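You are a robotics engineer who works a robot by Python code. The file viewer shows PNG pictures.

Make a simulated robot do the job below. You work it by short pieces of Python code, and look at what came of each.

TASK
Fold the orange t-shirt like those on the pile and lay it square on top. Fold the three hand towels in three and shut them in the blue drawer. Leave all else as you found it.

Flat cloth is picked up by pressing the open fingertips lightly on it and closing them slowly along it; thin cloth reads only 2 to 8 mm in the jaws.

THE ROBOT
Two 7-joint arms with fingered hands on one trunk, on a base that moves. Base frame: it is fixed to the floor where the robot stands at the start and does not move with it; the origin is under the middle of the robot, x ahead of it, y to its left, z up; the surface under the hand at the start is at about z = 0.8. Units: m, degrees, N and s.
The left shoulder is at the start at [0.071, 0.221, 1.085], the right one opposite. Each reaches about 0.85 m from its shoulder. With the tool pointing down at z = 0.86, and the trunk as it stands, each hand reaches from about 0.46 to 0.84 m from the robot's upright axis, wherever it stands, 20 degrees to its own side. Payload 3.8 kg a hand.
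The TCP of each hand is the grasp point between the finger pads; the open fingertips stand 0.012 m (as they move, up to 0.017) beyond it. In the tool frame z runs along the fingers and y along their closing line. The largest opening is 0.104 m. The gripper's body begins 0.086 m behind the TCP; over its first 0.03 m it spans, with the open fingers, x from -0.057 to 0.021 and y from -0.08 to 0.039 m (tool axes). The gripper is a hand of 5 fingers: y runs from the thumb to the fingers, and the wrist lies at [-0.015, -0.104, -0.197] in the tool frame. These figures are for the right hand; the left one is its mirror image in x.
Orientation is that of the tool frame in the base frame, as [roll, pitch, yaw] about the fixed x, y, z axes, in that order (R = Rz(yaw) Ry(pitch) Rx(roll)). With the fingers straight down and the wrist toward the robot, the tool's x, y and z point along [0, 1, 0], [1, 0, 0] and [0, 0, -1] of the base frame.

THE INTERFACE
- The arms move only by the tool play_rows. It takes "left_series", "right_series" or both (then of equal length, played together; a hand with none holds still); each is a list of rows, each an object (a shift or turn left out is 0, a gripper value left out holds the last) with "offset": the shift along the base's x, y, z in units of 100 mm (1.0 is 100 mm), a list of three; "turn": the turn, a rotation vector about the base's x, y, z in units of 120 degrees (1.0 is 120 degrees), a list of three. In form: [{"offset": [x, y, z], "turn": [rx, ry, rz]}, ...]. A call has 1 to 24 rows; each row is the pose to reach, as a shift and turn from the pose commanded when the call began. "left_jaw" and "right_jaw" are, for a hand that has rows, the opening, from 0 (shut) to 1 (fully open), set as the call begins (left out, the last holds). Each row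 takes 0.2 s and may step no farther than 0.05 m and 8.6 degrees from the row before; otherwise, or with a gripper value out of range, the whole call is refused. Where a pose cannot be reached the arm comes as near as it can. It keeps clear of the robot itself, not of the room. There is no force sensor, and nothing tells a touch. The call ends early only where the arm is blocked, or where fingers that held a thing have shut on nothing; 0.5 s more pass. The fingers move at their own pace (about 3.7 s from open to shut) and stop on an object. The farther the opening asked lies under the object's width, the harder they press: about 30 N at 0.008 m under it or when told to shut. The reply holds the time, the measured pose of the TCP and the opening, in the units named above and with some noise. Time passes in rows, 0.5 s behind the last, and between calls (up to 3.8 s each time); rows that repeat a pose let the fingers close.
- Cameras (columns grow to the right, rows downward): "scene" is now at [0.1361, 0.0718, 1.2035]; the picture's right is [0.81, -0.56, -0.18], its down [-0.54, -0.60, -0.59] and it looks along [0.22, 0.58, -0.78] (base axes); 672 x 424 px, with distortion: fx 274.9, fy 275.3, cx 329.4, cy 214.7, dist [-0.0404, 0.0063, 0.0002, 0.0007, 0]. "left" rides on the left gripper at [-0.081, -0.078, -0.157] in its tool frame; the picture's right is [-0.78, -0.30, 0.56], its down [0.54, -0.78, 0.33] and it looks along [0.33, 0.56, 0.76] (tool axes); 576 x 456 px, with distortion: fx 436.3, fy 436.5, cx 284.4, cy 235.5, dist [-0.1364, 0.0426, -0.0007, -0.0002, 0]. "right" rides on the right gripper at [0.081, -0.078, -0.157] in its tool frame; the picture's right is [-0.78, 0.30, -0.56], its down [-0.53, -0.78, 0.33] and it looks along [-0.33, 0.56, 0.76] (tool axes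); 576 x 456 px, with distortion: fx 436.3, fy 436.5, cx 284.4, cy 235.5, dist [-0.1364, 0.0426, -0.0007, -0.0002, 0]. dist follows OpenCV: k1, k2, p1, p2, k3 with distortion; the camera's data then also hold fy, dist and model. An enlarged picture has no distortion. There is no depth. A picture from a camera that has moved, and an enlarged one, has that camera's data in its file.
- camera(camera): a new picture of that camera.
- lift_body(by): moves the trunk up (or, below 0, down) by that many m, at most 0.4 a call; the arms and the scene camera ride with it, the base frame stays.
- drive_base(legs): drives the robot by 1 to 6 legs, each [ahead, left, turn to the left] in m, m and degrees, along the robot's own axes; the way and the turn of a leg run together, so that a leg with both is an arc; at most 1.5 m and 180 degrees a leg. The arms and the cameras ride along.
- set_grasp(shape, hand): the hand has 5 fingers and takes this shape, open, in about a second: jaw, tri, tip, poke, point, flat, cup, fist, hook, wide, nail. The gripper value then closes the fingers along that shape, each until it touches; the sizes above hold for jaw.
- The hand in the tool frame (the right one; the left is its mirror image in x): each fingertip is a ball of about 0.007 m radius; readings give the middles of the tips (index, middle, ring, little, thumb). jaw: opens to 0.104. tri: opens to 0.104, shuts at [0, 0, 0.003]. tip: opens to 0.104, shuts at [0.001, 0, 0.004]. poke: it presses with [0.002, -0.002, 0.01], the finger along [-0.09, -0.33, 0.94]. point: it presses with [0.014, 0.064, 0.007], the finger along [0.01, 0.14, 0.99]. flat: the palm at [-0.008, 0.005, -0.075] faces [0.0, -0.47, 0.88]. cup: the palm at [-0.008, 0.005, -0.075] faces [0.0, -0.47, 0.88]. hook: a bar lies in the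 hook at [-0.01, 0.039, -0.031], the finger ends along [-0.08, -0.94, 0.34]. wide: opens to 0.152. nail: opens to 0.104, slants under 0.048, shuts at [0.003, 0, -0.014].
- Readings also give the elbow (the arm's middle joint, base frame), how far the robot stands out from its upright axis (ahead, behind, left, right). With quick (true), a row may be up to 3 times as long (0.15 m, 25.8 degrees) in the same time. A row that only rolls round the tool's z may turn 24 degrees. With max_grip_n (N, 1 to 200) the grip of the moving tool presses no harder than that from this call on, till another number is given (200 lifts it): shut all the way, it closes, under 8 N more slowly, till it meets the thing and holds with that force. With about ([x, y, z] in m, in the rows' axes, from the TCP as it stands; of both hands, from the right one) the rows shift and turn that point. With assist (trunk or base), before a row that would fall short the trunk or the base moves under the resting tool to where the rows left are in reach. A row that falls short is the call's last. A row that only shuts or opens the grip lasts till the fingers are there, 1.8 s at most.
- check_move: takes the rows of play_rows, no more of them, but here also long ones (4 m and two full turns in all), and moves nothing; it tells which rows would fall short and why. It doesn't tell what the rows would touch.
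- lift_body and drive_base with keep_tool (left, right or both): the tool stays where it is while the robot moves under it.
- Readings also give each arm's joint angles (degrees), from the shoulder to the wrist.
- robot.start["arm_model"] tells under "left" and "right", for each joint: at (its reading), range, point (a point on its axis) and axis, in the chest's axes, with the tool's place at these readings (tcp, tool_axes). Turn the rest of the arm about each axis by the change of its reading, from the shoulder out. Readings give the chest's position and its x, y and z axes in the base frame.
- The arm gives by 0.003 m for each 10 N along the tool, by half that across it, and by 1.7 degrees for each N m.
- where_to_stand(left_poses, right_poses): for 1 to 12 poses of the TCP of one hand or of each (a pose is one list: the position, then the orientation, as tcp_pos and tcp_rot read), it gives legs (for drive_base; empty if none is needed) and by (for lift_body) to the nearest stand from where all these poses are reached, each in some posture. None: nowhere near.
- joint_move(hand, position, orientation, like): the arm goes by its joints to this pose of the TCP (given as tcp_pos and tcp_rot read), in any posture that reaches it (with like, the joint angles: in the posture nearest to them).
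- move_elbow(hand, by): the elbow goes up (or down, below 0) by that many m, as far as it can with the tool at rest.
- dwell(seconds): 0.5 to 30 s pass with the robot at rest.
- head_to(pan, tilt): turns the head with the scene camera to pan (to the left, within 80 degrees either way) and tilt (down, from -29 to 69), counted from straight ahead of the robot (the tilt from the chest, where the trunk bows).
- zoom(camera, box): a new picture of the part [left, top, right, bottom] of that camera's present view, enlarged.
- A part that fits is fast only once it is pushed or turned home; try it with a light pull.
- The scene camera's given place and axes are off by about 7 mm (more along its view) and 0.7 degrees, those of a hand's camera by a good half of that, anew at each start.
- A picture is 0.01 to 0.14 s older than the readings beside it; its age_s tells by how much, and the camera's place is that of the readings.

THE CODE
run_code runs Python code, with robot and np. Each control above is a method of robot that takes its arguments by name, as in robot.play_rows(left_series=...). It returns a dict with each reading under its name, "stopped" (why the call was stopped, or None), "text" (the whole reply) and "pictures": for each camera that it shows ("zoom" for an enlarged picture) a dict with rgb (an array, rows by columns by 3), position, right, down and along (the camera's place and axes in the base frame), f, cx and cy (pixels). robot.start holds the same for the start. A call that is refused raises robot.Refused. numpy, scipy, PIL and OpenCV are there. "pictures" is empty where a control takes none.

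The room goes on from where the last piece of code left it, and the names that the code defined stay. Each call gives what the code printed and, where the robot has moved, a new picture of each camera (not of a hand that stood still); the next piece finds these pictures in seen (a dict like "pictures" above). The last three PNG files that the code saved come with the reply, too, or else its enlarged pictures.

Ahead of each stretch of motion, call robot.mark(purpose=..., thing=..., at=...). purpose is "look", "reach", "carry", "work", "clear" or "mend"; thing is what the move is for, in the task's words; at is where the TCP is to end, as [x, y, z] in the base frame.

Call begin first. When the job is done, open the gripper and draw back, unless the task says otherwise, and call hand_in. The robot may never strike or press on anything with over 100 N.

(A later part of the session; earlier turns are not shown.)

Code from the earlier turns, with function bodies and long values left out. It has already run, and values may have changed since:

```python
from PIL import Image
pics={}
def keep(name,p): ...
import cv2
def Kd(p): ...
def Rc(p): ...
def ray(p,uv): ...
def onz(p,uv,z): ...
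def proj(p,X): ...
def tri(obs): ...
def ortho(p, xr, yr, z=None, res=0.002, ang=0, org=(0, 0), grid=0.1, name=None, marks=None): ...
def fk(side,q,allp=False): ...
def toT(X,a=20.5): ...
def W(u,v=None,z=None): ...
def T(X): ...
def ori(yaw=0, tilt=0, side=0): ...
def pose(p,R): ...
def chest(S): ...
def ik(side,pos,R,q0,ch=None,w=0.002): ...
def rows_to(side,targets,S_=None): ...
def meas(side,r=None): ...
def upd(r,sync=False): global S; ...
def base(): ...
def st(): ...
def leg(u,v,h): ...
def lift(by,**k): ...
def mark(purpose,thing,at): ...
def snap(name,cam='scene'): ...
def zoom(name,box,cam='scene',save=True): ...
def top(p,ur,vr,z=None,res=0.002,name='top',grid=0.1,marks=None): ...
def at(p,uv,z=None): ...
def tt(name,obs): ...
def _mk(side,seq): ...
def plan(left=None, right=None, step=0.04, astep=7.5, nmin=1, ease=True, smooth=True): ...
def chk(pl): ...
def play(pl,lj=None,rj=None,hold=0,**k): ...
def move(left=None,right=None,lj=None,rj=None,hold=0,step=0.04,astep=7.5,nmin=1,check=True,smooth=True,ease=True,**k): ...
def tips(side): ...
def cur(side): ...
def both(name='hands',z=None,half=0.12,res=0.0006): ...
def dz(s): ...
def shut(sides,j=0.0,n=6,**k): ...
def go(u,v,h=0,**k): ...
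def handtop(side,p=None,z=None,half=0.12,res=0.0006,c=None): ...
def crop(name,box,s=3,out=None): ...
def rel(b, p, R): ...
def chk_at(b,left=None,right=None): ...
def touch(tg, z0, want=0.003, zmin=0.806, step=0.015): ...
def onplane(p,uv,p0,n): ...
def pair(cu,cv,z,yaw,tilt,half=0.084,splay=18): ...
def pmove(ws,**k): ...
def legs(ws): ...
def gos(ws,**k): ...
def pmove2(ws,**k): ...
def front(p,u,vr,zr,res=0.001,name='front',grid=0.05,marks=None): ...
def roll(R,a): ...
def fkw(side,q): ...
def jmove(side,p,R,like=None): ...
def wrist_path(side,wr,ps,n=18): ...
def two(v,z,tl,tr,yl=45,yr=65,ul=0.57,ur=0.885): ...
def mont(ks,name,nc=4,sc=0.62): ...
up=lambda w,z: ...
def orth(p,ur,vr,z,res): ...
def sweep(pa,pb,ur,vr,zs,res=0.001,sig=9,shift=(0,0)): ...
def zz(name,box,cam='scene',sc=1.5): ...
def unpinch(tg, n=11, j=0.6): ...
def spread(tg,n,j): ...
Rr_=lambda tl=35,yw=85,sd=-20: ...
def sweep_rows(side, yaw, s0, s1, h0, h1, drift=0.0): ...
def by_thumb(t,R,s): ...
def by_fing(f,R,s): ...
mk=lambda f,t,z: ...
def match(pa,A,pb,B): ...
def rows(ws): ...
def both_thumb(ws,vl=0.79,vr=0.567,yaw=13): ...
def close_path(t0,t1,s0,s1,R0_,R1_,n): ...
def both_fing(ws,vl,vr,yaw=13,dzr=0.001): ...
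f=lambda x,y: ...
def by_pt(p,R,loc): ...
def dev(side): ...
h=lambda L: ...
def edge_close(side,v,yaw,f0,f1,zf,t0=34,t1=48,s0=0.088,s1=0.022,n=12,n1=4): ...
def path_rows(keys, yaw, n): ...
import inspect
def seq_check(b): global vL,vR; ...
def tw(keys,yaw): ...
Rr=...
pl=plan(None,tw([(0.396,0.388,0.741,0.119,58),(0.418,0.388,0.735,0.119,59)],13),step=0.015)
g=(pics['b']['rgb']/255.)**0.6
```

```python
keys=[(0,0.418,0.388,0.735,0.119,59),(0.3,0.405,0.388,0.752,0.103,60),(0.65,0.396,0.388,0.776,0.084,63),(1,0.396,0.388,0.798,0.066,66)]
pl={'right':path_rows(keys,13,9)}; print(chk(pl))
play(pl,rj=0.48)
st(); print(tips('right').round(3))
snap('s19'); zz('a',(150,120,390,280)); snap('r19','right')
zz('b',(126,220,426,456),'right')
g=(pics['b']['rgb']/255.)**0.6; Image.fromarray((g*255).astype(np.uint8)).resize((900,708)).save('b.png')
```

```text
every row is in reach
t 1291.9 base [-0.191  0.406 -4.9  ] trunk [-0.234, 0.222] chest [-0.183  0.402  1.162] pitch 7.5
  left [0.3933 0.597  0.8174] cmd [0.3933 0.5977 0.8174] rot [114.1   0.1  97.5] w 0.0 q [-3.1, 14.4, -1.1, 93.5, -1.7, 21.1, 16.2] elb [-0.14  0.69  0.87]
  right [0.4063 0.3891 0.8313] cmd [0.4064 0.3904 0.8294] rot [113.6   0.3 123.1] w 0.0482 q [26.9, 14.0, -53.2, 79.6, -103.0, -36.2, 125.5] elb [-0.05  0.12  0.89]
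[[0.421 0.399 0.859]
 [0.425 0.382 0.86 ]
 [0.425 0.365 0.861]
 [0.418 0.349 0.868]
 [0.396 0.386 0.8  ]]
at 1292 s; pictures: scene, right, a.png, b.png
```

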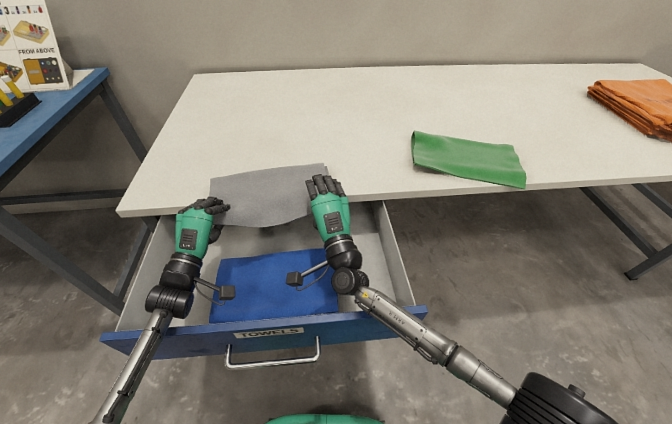

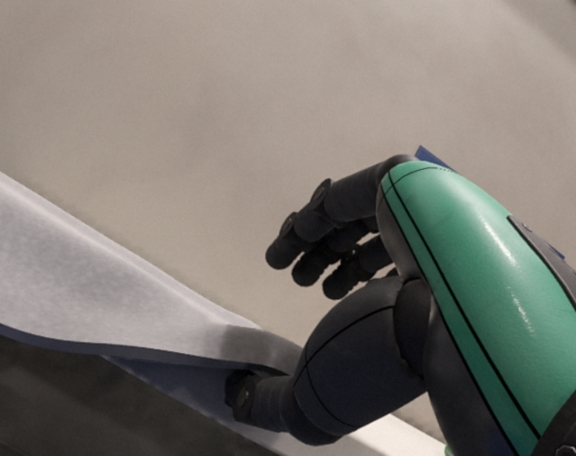

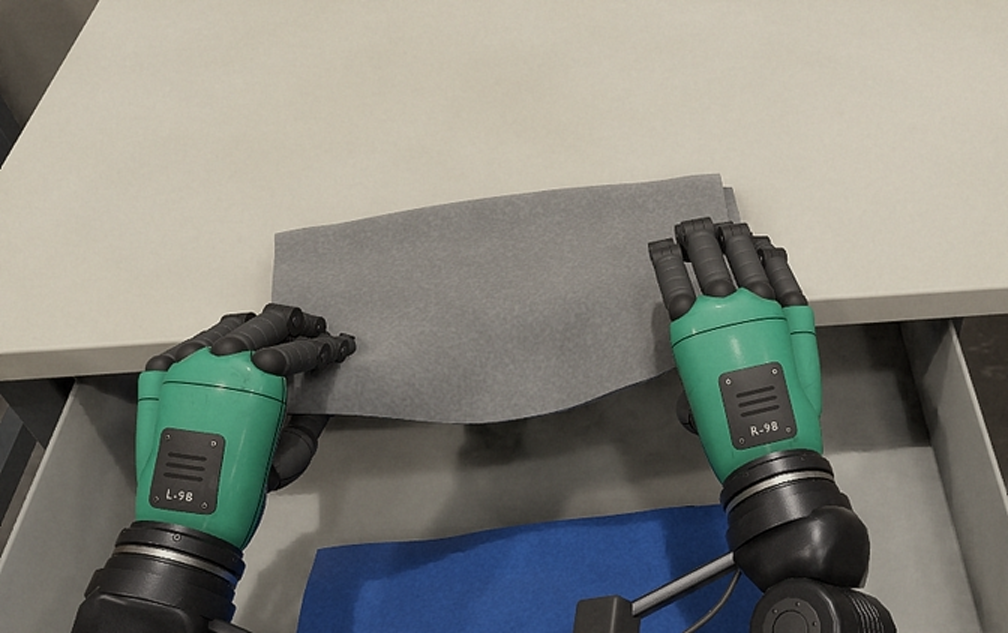

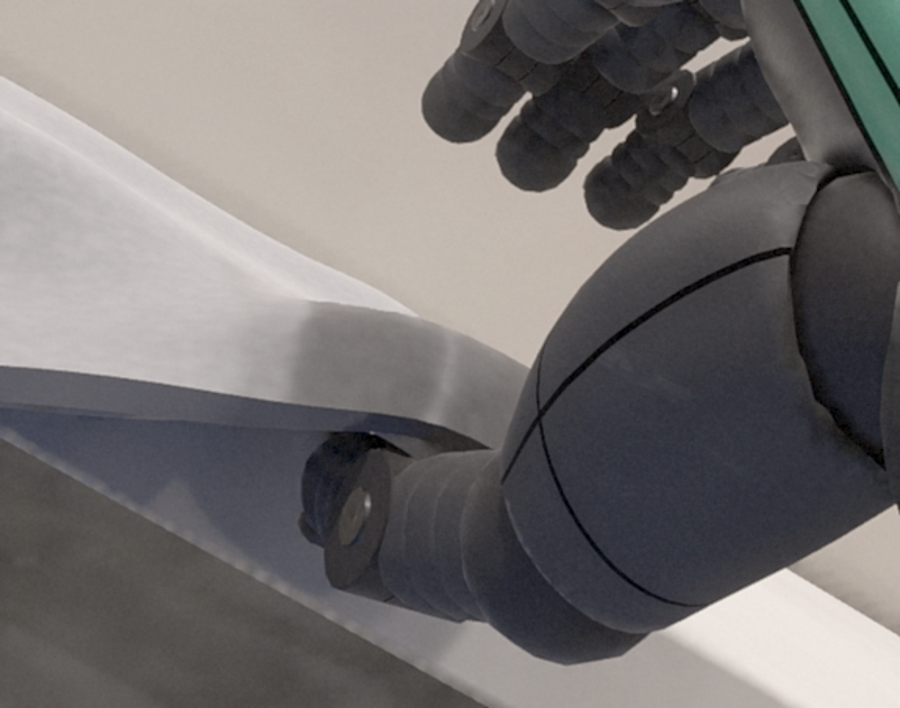

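```python
print(at(pics['a'],np.array([(672,371),(320,414)])/1.5,0.818).round(3).tolist())
keys=[(0,0.396,0.388,0.798,0.066,66),(0.15,0.402,0.388,0.805,0.059,67),(0.4,0.412,0.388,0.807,0.047,67),(0.9,0.411,0.388,0.807,0.022,66),(1,0.411,0.388,0.807,0.02,66)]
pl={'right':path_rows(keys,13,10)}
play(pl,rj=0.0,hold=1)
st(); print(tips('right').round(3))
snap('s20'); zz('a',(150,120,390,280)); snap('r20','right')
zz('b',(126,220,426,456),'right')
g=(pics['b']['rgb']/255.)**0.6; Image.fromarray((g*255).astype(np.uint8)).resize((900,708)).save('b.png')
```

```text
[[0.355, 0.395, 0.818], [0.34, 0.59, 0.818]]
t 1294.6 base [-0.191  0.406 -4.9  ] trunk [-0.234, 0.222] chest [-0.183  0.402  1.162] pitch 7.5
  left [0.3933 0.5971 0.8174] cmd [0.3933 0.5977 0.8174] rot [114.1   0.1  97.5] w 0.0 q [-3.1, 14.4, -1.1, 93.5, -1.7, 21.1, 16.2] elb [-0.14  0.69  0.87]
  right [0.4128 0.3875 0.8199] cmd [0.4123 0.3883 0.8174] rot [113.3   0.4 123. ] w 0.0 q [28.8, 13.5, -55.0, 75.4, -105.1, -38.0, 129.7] elb [-0.05  0.12  0.89]
[[0.417 0.395 0.821]
 [0.42  0.38  0.823]
 [0.419 0.361 0.821]
 [0.413 0.344 0.828]
 [0.411 0.387 0.806]]
at 1295 s; pictures: scene, right, a.png, b.png
```

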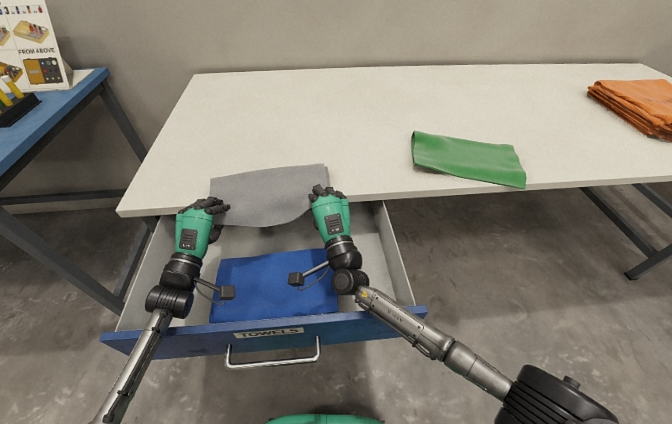

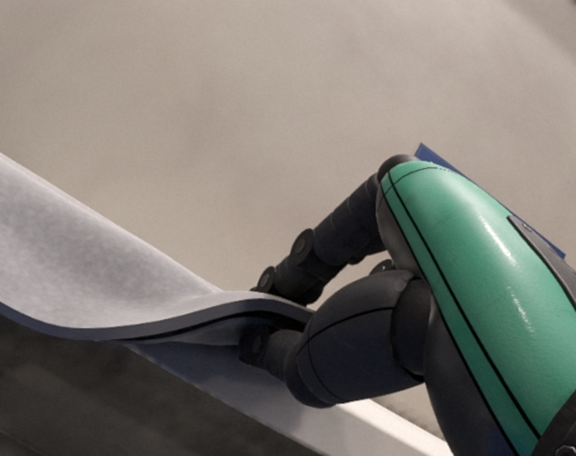

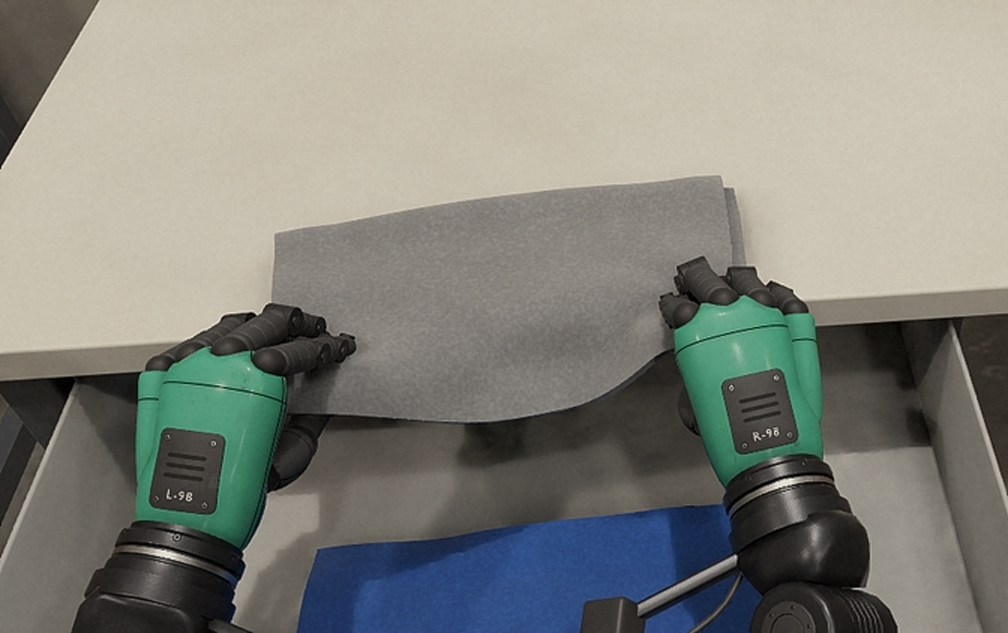

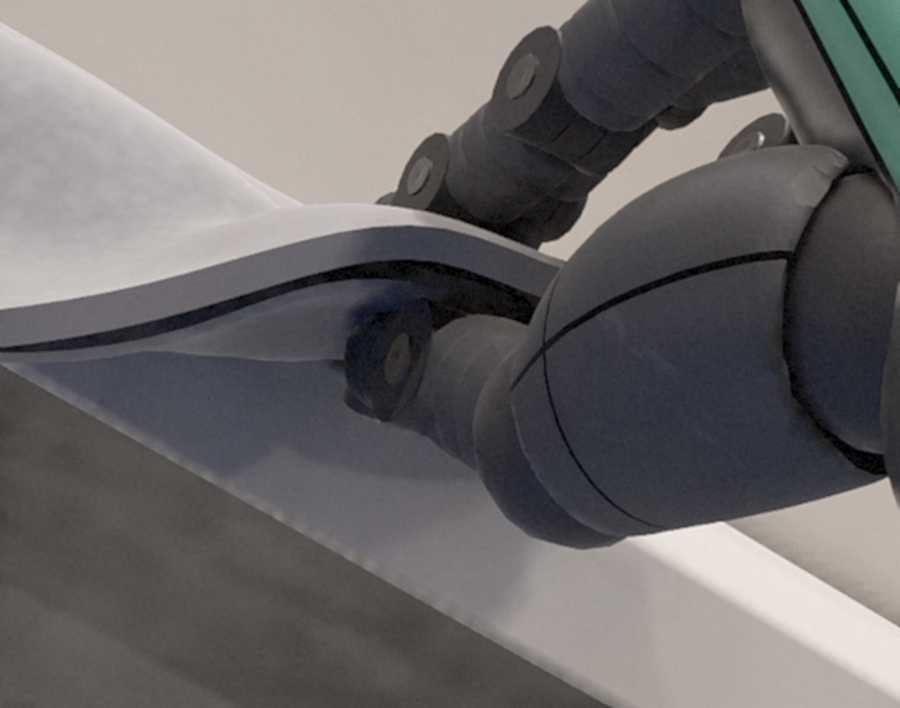

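```python
mark('carry','grey hand towel',(0.252,0.49,0.70))
vL,vR=0.599,0.387
L=[((0.393,0.598,0.858),ori(-13,60)),((0.38,vL,0.90),ori(-13,52)),((0.355,vL,0.908),ori(-13,46))]
Rr=[((0.405,0.388,0.858),ori(13,60)),((0.383,vR,0.90),ori(13,52)),((0.355,vR,0.908),ori(13,46))]
move(left=L,right=Rr,step=0.018,astep=4)
st()
snap('s21'); zz('a',(150,120,390,280)); snap('l21','left'); snap('r21','right')
Image.fromarray(np.hstack([pics['l21']['rgb'],pics['r21']['rgb']])).save('b.png')
```

```text
t 1296.9 base [-0.191  0.406 -4.9  ] trunk [-0.234, 0.222] chest [-0.183  0.402  1.162] pitch 7.5
  left [0.3553 0.5982 0.9079] cmd [0.355 0.599 0.908] rot [133.8   0.   97.4] w 0.0 q [-9.2, 30.6, 0.9, 126.4, 6.6, -24.0, 23.4] elb [-0.16  0.77  0.91]
  right [0.3552 0.3861 0.9107] cmd [0.355 0.387 0.908] rot [133.3   0.1 123.3] w 0.0 q [25.1, 20.9, -48.3, 113.5, -31.7, -43.9, 55.9] elb [-0.07  0.09  0.9 ]
at 1299 s; pictures: scene, right, left, a.png, b.png
```

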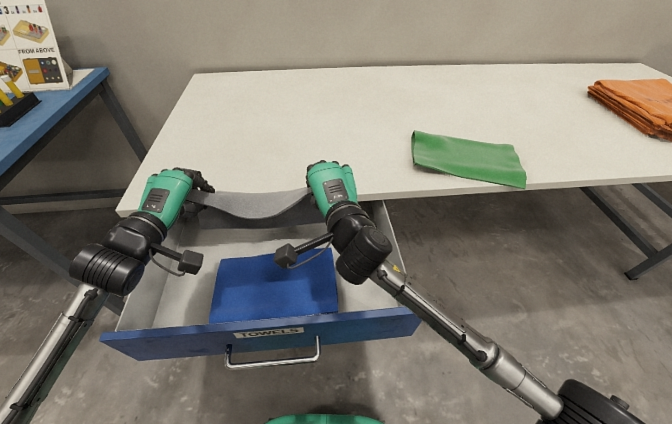

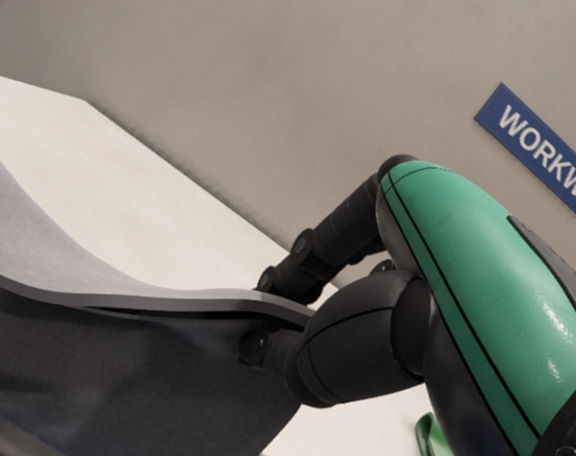

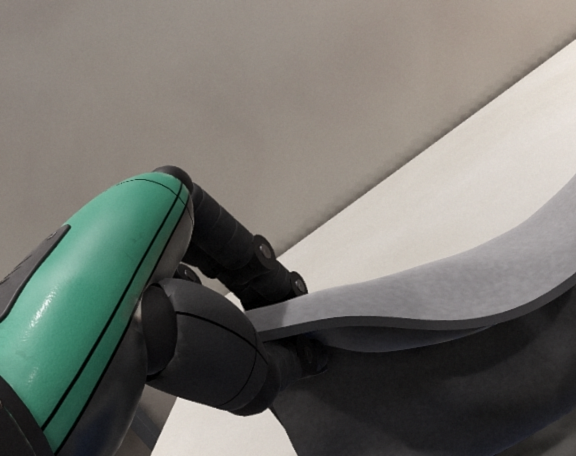

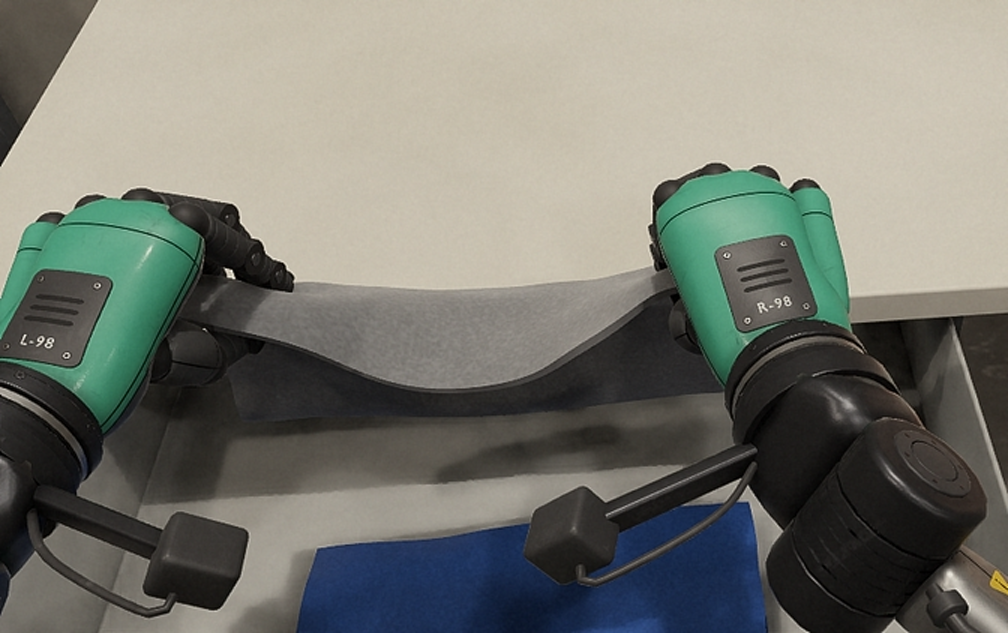

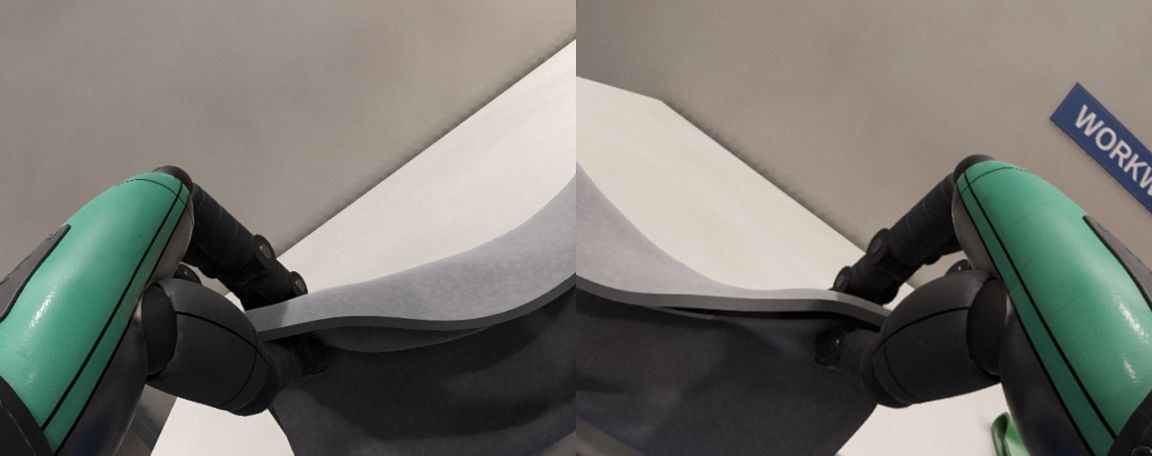

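```python
for u0 in (0.345,0.36): print(u0,onplane(pics['a'],np.array([(240,418),(480,414),(722,392)])/1.5,(u0,0,0),(1,0,0)).round(3).tolist())
vL,vR=0.601,0.385
l,r=rows([(0.362,0.85,44),(0.366,0.803,41),(0.345,0.788,35)])
move(left=l,right=r,step=0.02)
st()
snap('s22'); zz('a',(150,150,390,310)); snap('l22','left'); snap('r22','right')
Image.fromarray(np.hstack([pics['l22']['rgb'],pics['r22']['rgb']])).save('b.png')
```

```text
0.345 [[0.345, 0.636, 0.813], [0.345, 0.506, 0.802], [0.345, 0.367, 0.807]]
0.36 [[0.36, 0.646, 0.795], [0.36, 0.51, 0.784], [0.36, 0.366, 0.789]]
t 1302.4 base [-0.191  0.406 -4.9  ] trunk [-0.234, 0.222] chest [-0.183  0.402  1.162] pitch 7.5
  left [0.3448 0.6008 0.7883] cmd [0.345 0.601 0.788] rot [145.    0.2  97.3] w 0.0 q [-9.4, 29.8, -5.1, 114.1, 6.1, -21.5, 21.9] elb [-0.16  0.77  0.9 ]
  right [0.3449 0.3845 0.7918] cmd [0.345 0.385 0.788] rot [144.4   0.  123.4] w 0.0 q [21.9, 19.7, -50.5, 101.7, -31.1, -40.2, 58.4] elb [-0.08  0.09  0.89]
at 1303 s; pictures: scene, right, left, a.png, b.png
```

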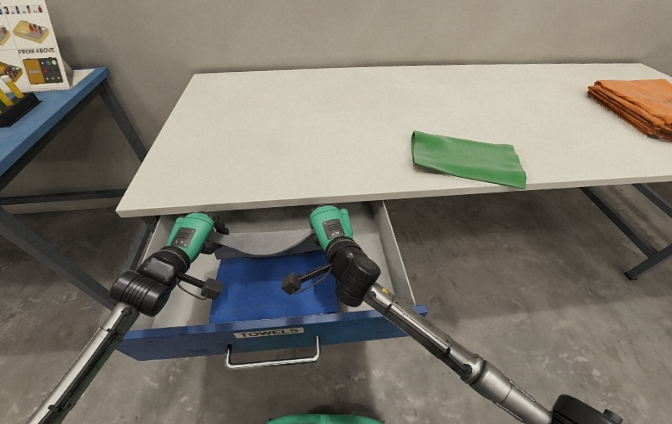

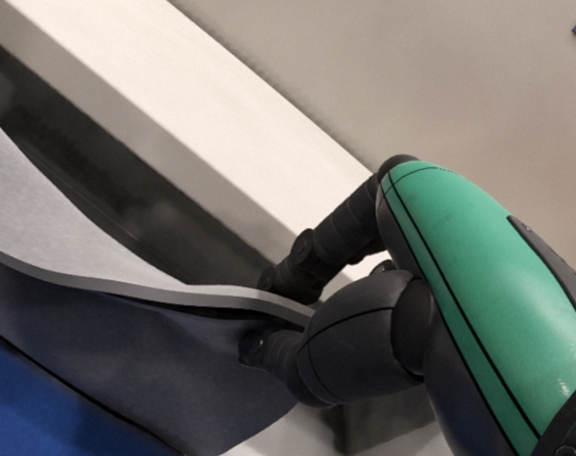

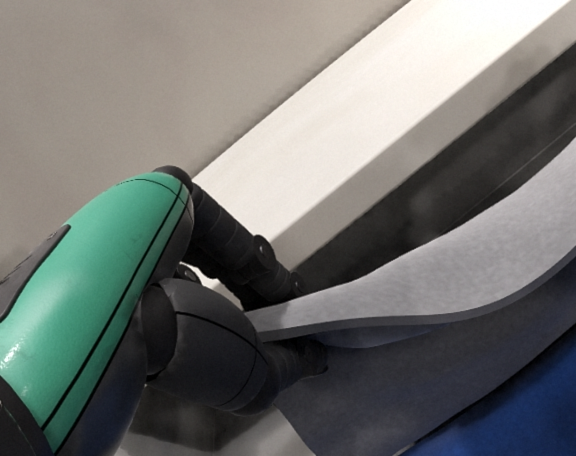

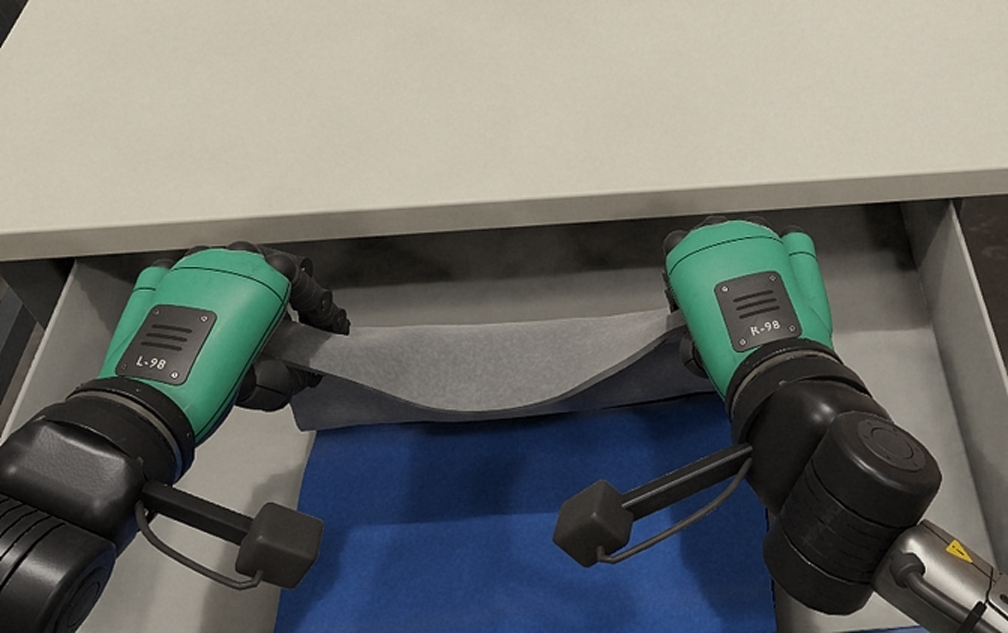

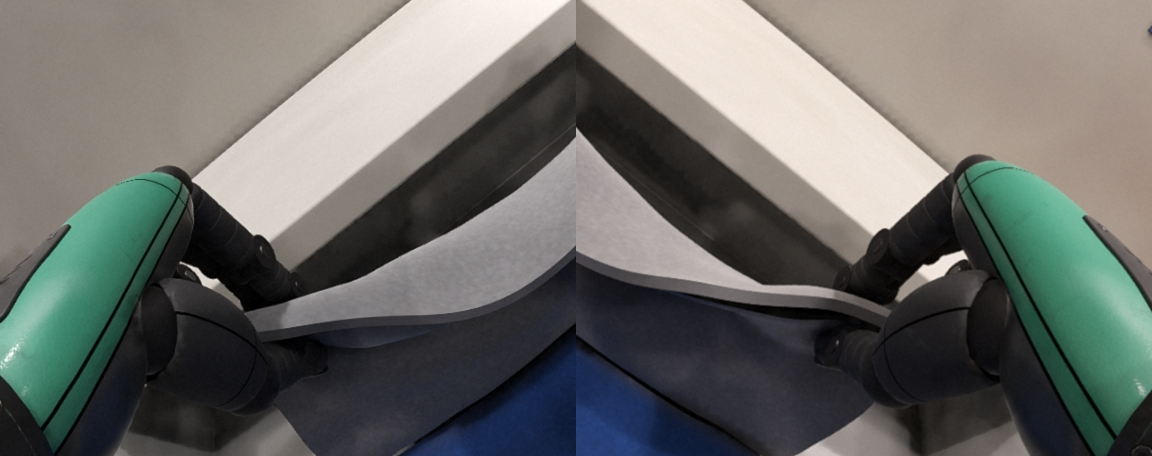

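```python
l,r=rows([(0.312,0.766,27),(0.277,0.735,16),(0.256,0.70,7)])
move(left=l,right=r,step=0.016,astep=4.5)
st()
snap('s23'); zz('a',(150,180,390,340)); snap('l23','left'); snap('r23','right')
Image.fromarray(np.hstack([pics['l23']['rgb'],pics['r23']['rgb']])).save('b.png')
```

```text
t 1305.0 base [-0.191  0.406 -4.9  ] trunk [-0.234, 0.222] chest [-0.183  0.402  1.162] pitch 7.5
  left [0.2555 0.6008 0.7004] cmd [0.256 0.601 0.7  ] rot [173.    0.1  97.4] w 0.0 q [-11.1, 36.1, -11.4, 116.5, 13.7, -46.2, 22.5] elb [-0.16  0.79  0.92]
  right [0.2563 0.3849 0.7034] cmd [0.256 0.385 0.7  ] rot [172.3   0.3 123.4] w 0.0 q [22.4, 20.5, -55.6, 102.8, -6.6, -60.2, 45.5] elb [-0.08  0.09  0.89]
at 1305 s; pictures: scene, right, left, a.png, b.png
```

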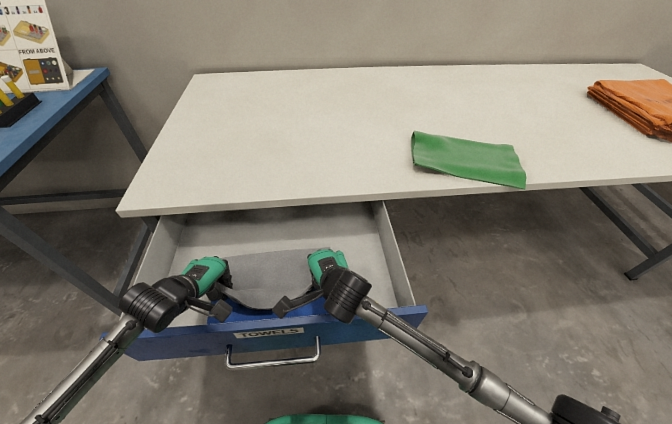

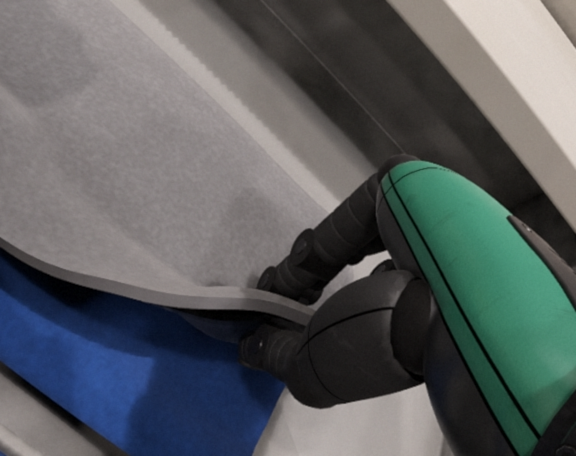

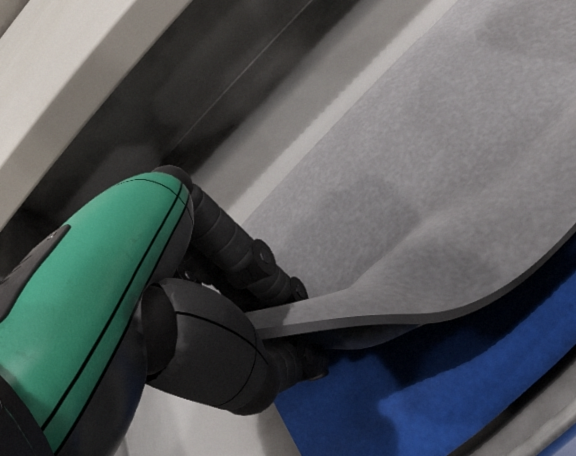

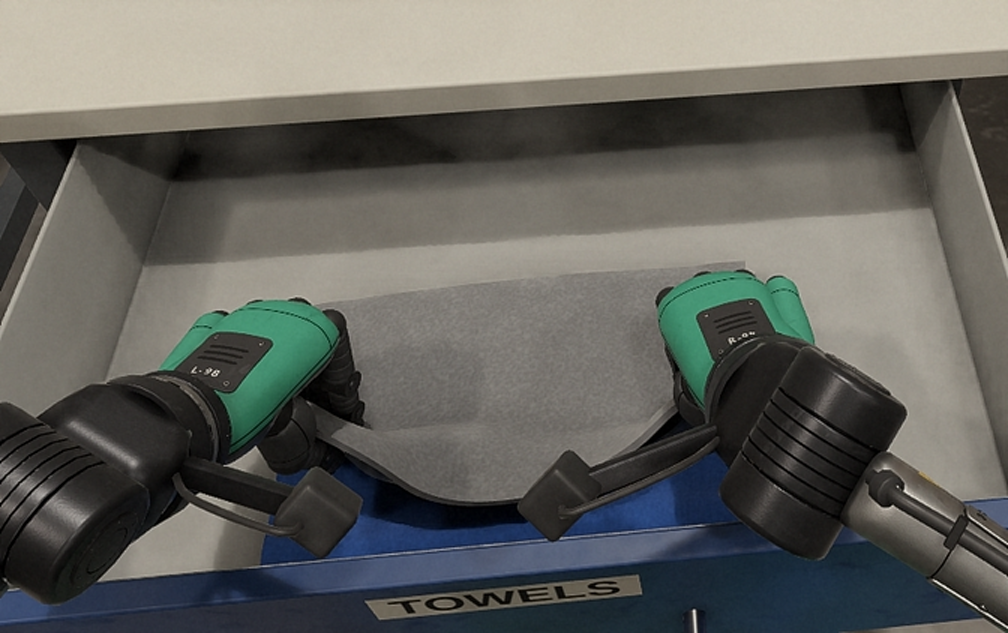

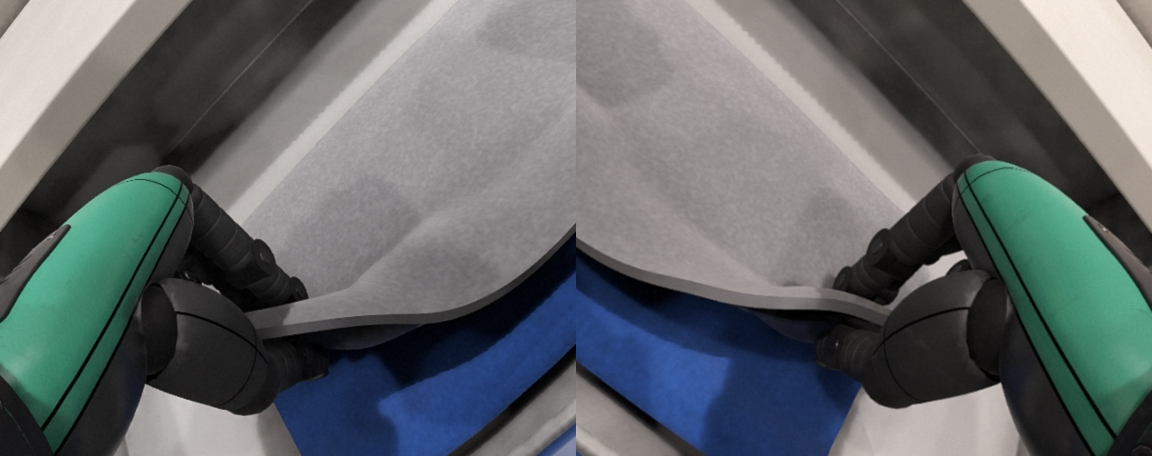

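```python
mark('clear','grey hand towel',(0.36,0.49,0.875))
l,r=rows([(0.254,0.703,5)])
move(left=l,right=r,lj=0.55,rj=0.55,nmin=2,hold=4)
l,r=rows([(0.246,0.715,3),(0.241,0.745,3),(0.275,0.81,8),(0.36,0.878,15)])
move(left=l,right=r,step=0.022)
st()
snap('s24'); zz('a',(150,180,390,340)); snap('l24','left'); snap('r24','right')
top(pics['s24'],(0.35,0.75),(-0.35,0.25),z=0.82,res=0.001,name='t')
```

```text
t 1309.9 base [-0.191  0.406 -4.9  ] trunk [-0.234, 0.222] chest [-0.183  0.402  1.162] pitch 7.5
  left [0.3598 0.6015 0.8789] cmd [0.36  0.601 0.878] rot [165.1  -0.1  97.4] w 0.0572 q [12.9, 40.0, -8.3, 120.7, 27.5, -63.8, 20.0] elb [-0.06  0.8   0.93]
  right [0.3608 0.3844 0.8799] cmd [0.36  0.385 0.878] rot [164.4   0.3 123.3] w 0.0569 q [40.7, 15.1, -47.3, 105.2, 6.1, -71.6, 35.9] elb [0.01 0.11 0.93]
at 1310 s; pictures: scene, right, left, a.png, t.png
```

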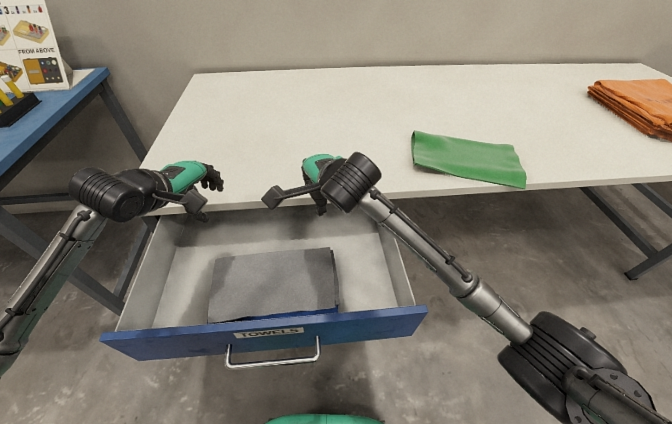

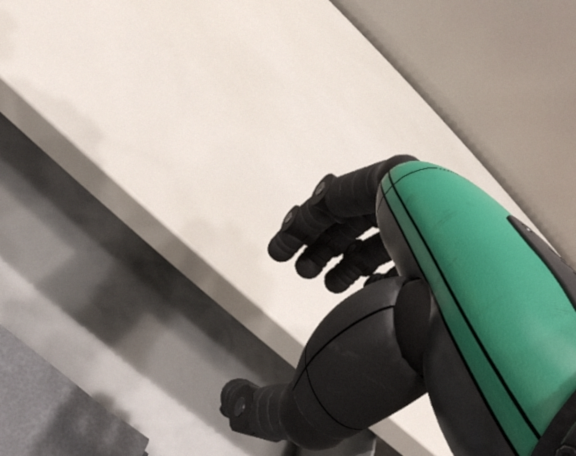

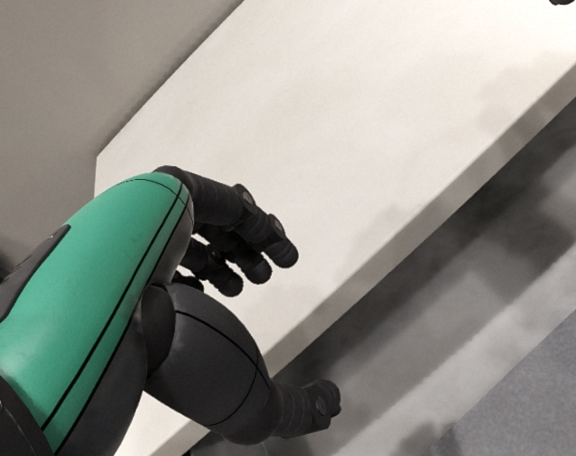

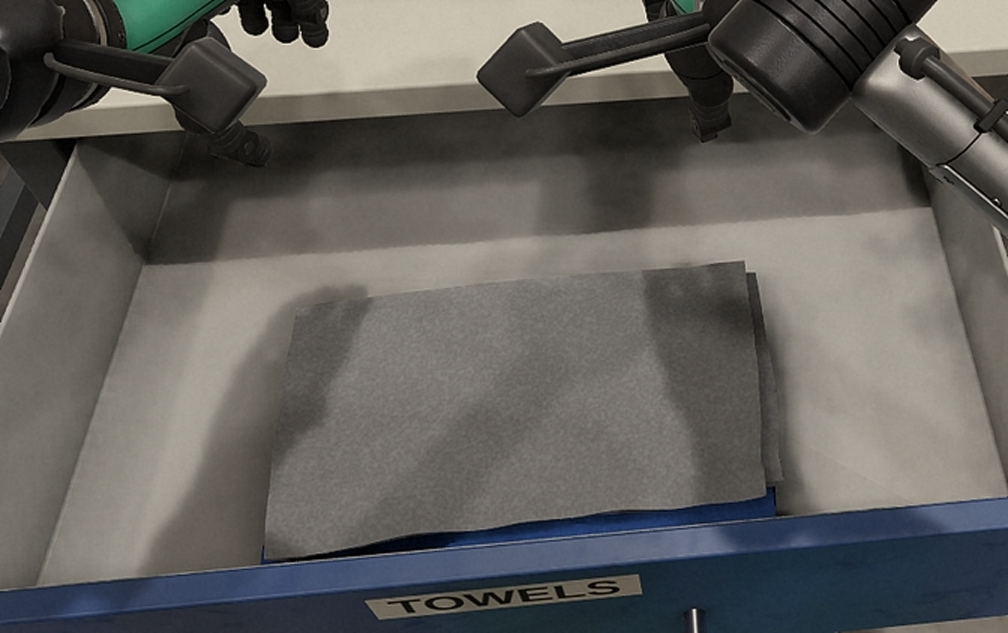

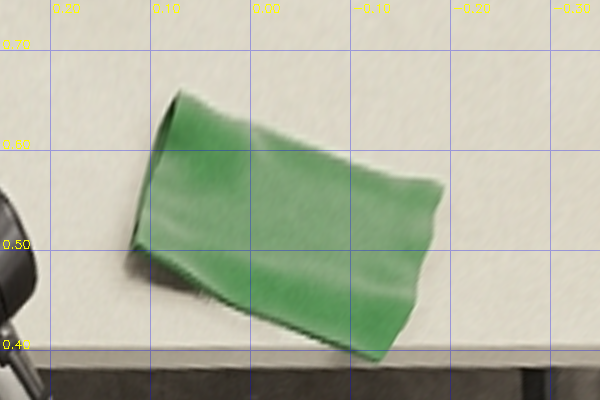

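```python
zz('a',(400,115,540,200))
```

```text
at 1310 s; pictures: a.png
```

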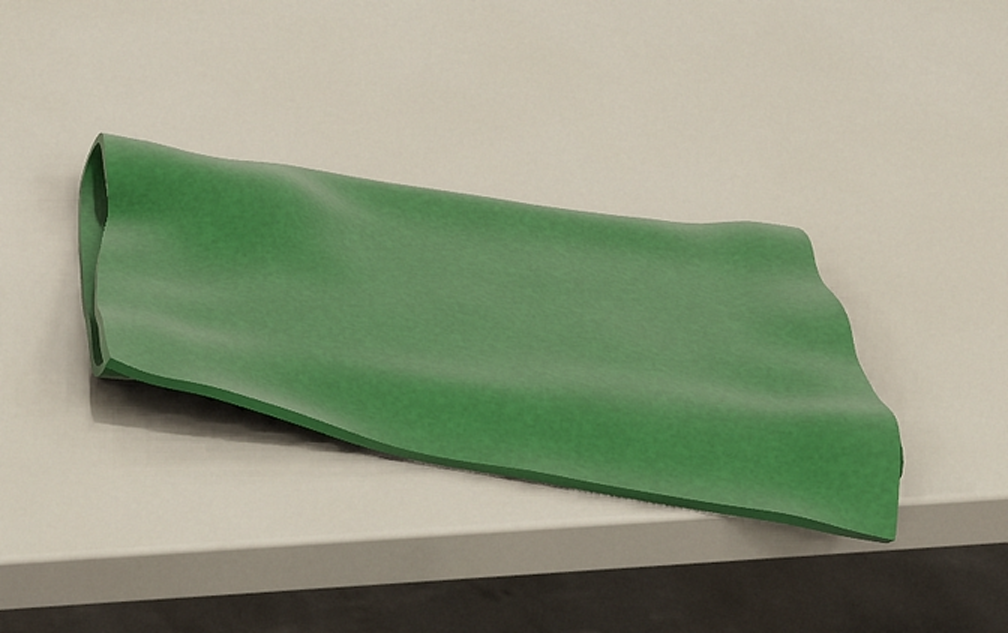

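```python
b=(-0.16,-0.06,0)
L=[((0.50,0.09,0.875),ori(-22,6)),((0.571,0.055,0.846),ori(-28,0)),((0.571,0.055,0.819),ori(-28,0)),((0.441,0.035,0.819),ori(-11,0))]
Rr=[((0.47,-0.125,0.875),ori(5,6)),((0.524,-0.134,0.846),ori(-2,0)),((0.524,-0.134,0.819),ori(-2,0)),((0.451,-0.16,0.819),ori(15,0))]
c=chk_at(b,L,Rr); print(c)
if 'short' not in c:
    mark('reach','green hand towel',(0.571,0.055,0.82))
    go(*b)
    st()
    snap('s25'); zz('a',(220,100,460,260)); snap('l25','left'); snap('r25','right')
    top(pics['s25'],(0.35,0.75),(-0.35,0.25),z=0.82,res=0.001,name='t')
```

```text
every row is in reach
t 1313.1 base [-0.159 -0.06  -0.1  ] trunk [-0.234, 0.222] chest [-0.152 -0.06   1.162] pitch 7.5
  left [0.3715 0.184  0.8787] cmd [0.3715 0.184  0.8787] rot [165.1  -0.1 102.2] w 0.0572 q [12.9, 40.0, -8.3, 120.7, 27.5, -63.8, 20.0] elb [-0.06  0.35  0.93]
  right [ 0.3902 -0.0324  0.8804] cmd [ 0.3902 -0.0324  0.8804] rot [164.4   0.3 128.1] w 0.0569 q [40.6, 15.2, -47.3, 105.5, 6.1, -71.8, 35.9] elb [ 0.06 -0.34  0.93]
at 1313 s; pictures: scene, right, left, a.png, t.png
```

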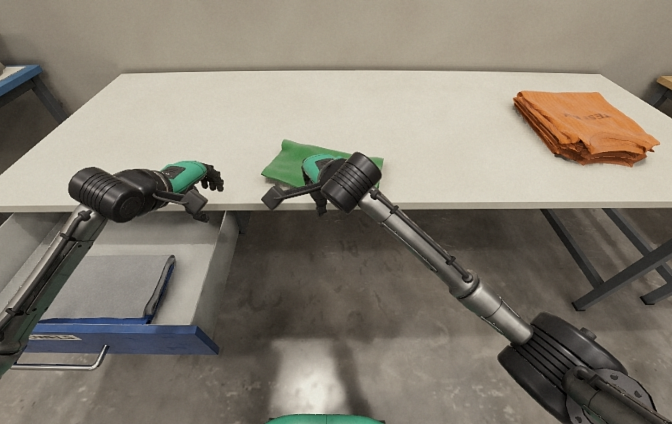

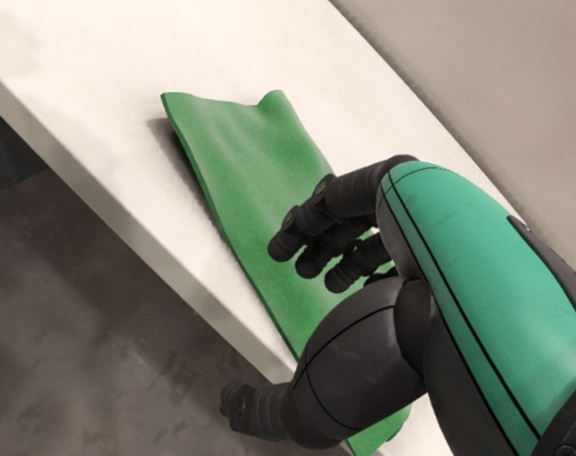

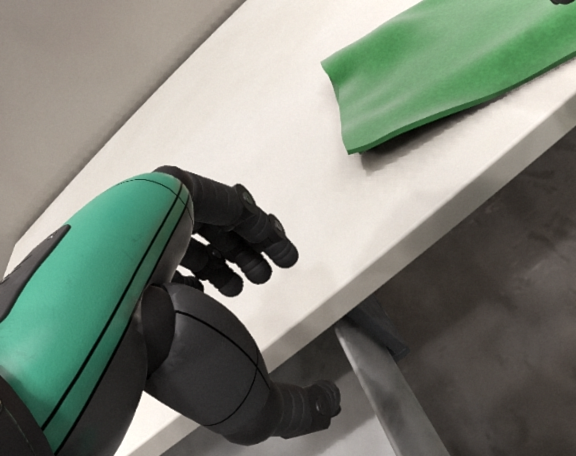

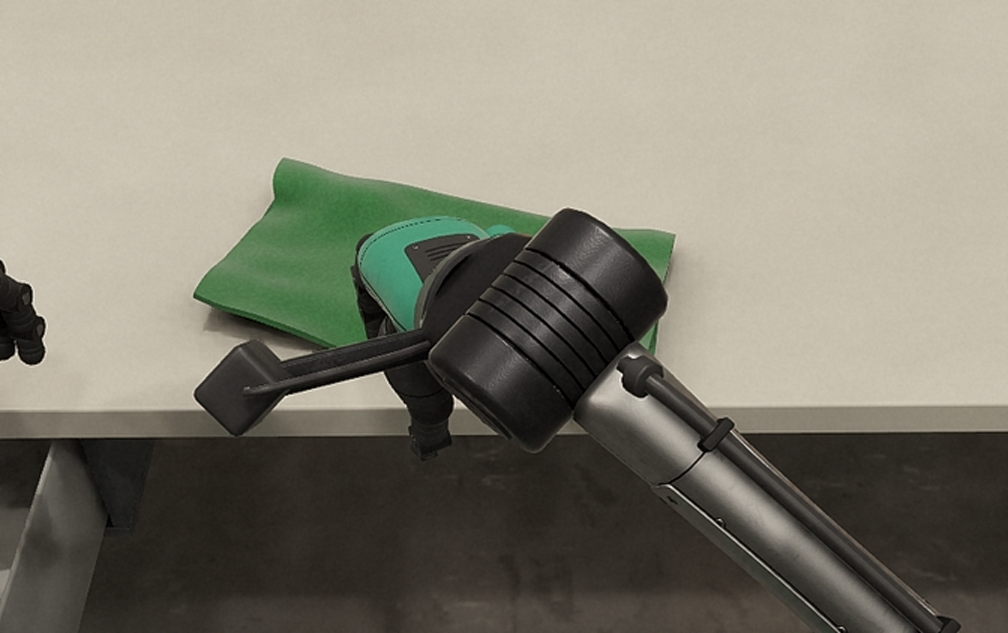

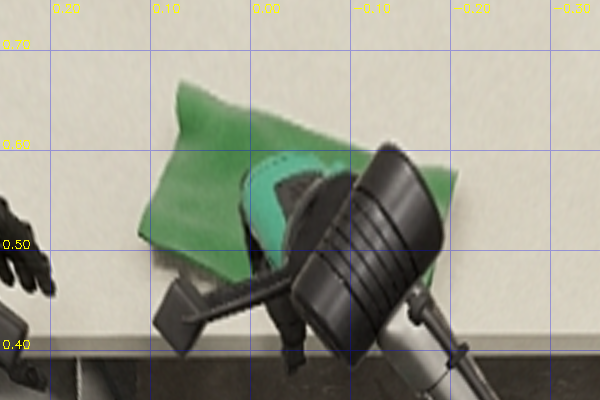

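```python
zz('b',(280,20,576,250),'left'); zz('c',(100,60,460,456),'right')
tt('near-left',[('l25',(348,150)),('r25',(162,95))])
tt('far-left',[('l25',(321,63)),('r25',(274,91))])
def edge_line(p,cols,lo,hi):
    pass
print('edge L',at(pics['l25'],[(270,347),(400,226),(560,87)],0.803).round(3).tolist())
print('edge R',at(pics['r25'],[(0,78),(140,218),(270,342)],0.803).round(3).tolist())
print('flap corner R',at(pics['r25'],[(362,457)],0.805).round(3).tolist(),'fold R',at(pics['r25'],[(405,420)],0.815).round(3).tolist())
```

```text
near-left [0.5252 0.1187 0.8216] [0.002, 0.002]
far-left [0.6772 0.0821 0.8214] [0.002, 0.002]
edge L [[0.43, 0.242, 0.803], [0.445, 0.124, 0.803], [0.452, -0.007, 0.803]]
edge R [[0.44, 0.181, 0.803], [0.443, 0.055, 0.803], [0.446, -0.06, 0.803]]
flap corner R [[0.427, -0.156, 0.805]] fold R [[0.472, -0.177, 0.815]]
at 1313 s; pictures: b.png, c.png
```

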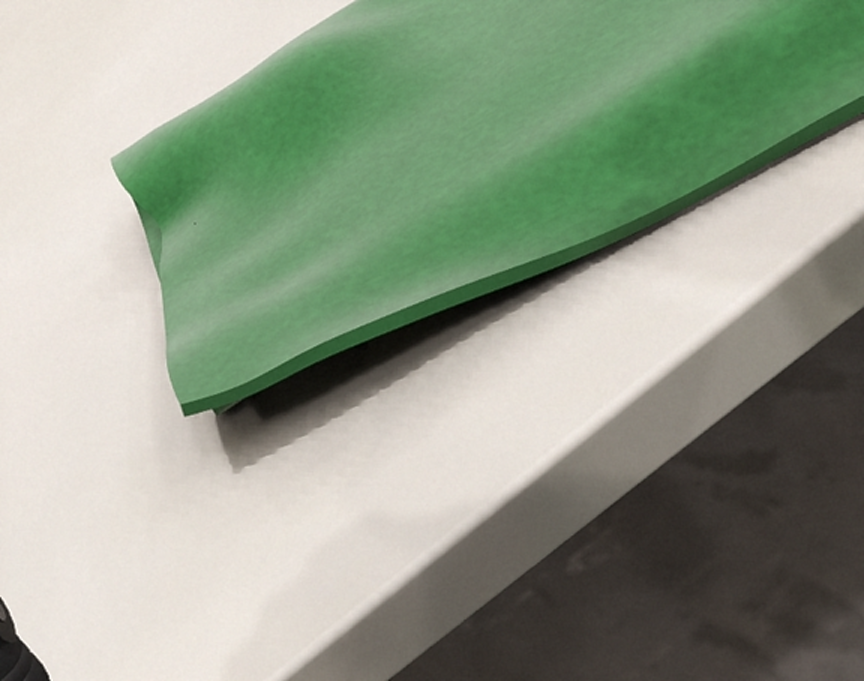

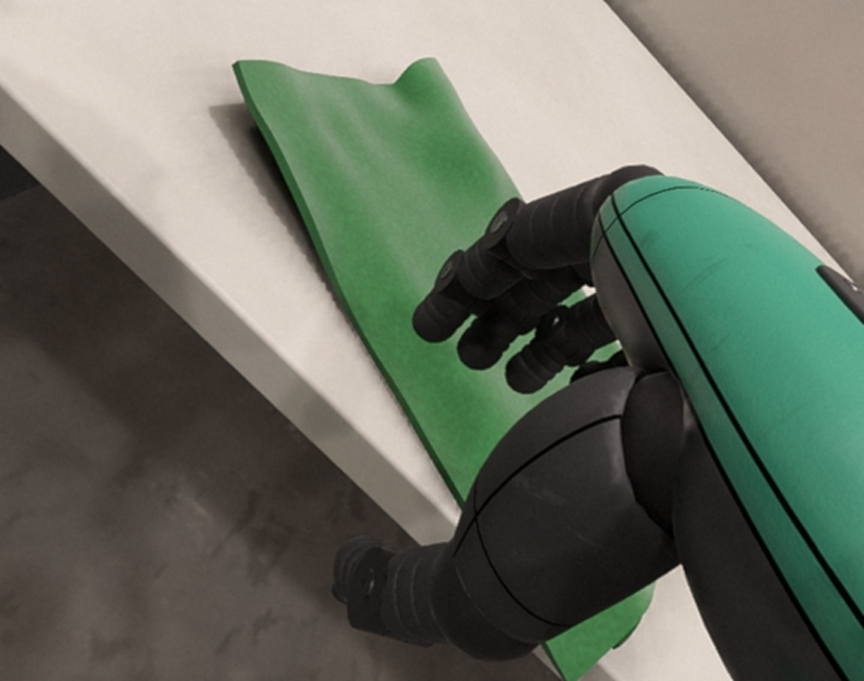

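```python
from scipy.ndimage import map_coordinates, gaussian_filter
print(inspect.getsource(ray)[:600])
def projp(p,X):
    d=np.array([W(x) for x in X])-np.array(p['position'])
    c=np.stack([d@np.array(p['right']),d@np.array(p['down']),d@np.array(p['along'])],1)
    K=np.array([[p['f'],0,p['cx']],[0,p.get('fy',p['f']),p['cy']],[0,0,1.]])
    return cv2.projectPoints(c,np.zeros(3),np.zeros(3),K,np.array(p.get('dist',[0]*5),float))[0][:,0]
def edge_u(p,vs,z=0.803):
    g=gaussian_filter(p['rgb'].astype(float).mean(2),1.0); out=[]
    for v in vs:
        us=np.arange(0.39,0.50,0.0005); px=projp(p,[(u,v,z) for u in us])
        I=map_coordinates(g,[px[:,1],px[:,0]],order=1,mode='nearest'); d=np.gradient(I)
        k=np.argmax(d*(I>120)); out.append(round(us[k],4))
    return out
print('drawer stand L',edge_u(pics['l24'],[0.60,0.55,0.50,0.45]),'R',edge_u(pics['r24'],[0.42,0.47,0.52,0.57]))
print('here L',edge_u(pics['l25'],[0.18,0.13,0.08,0.03]),'R',edge_u(pics['r25'],[0.0,0.05,0.10,0.15]))
```

```text
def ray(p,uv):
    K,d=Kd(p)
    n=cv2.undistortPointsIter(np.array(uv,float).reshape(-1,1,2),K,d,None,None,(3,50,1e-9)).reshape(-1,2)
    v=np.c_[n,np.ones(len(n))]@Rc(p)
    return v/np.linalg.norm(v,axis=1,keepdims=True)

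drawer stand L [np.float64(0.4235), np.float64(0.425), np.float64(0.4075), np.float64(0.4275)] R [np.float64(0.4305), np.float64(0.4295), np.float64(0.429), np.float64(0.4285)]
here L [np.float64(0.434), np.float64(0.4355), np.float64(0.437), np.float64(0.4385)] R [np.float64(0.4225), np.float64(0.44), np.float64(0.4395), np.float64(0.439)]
at 1313 s; pictures: none, as the robot has not moved
```

```python
print(at(pics['c'],np.array([(640,622),(613,650),(567,679),(653,592)])/1.5,0.808).round(3).tolist())
print(at(pics['c'],np.array([(462,505),(400,395),(335,285)])/1.5,0.805).round(3).tolist())
zz('d',(340,370,440,456),'right')
```

```text
[[0.473, -0.182, 0.808], [0.449, -0.171, 0.808], [0.422, -0.152, 0.808], [0.494, -0.187, 0.808]]
[[0.45, -0.083, 0.805], [0.47, -0.035, 0.805], [0.49, 0.017, 0.805]]
at 1313 s; pictures: d.png
```

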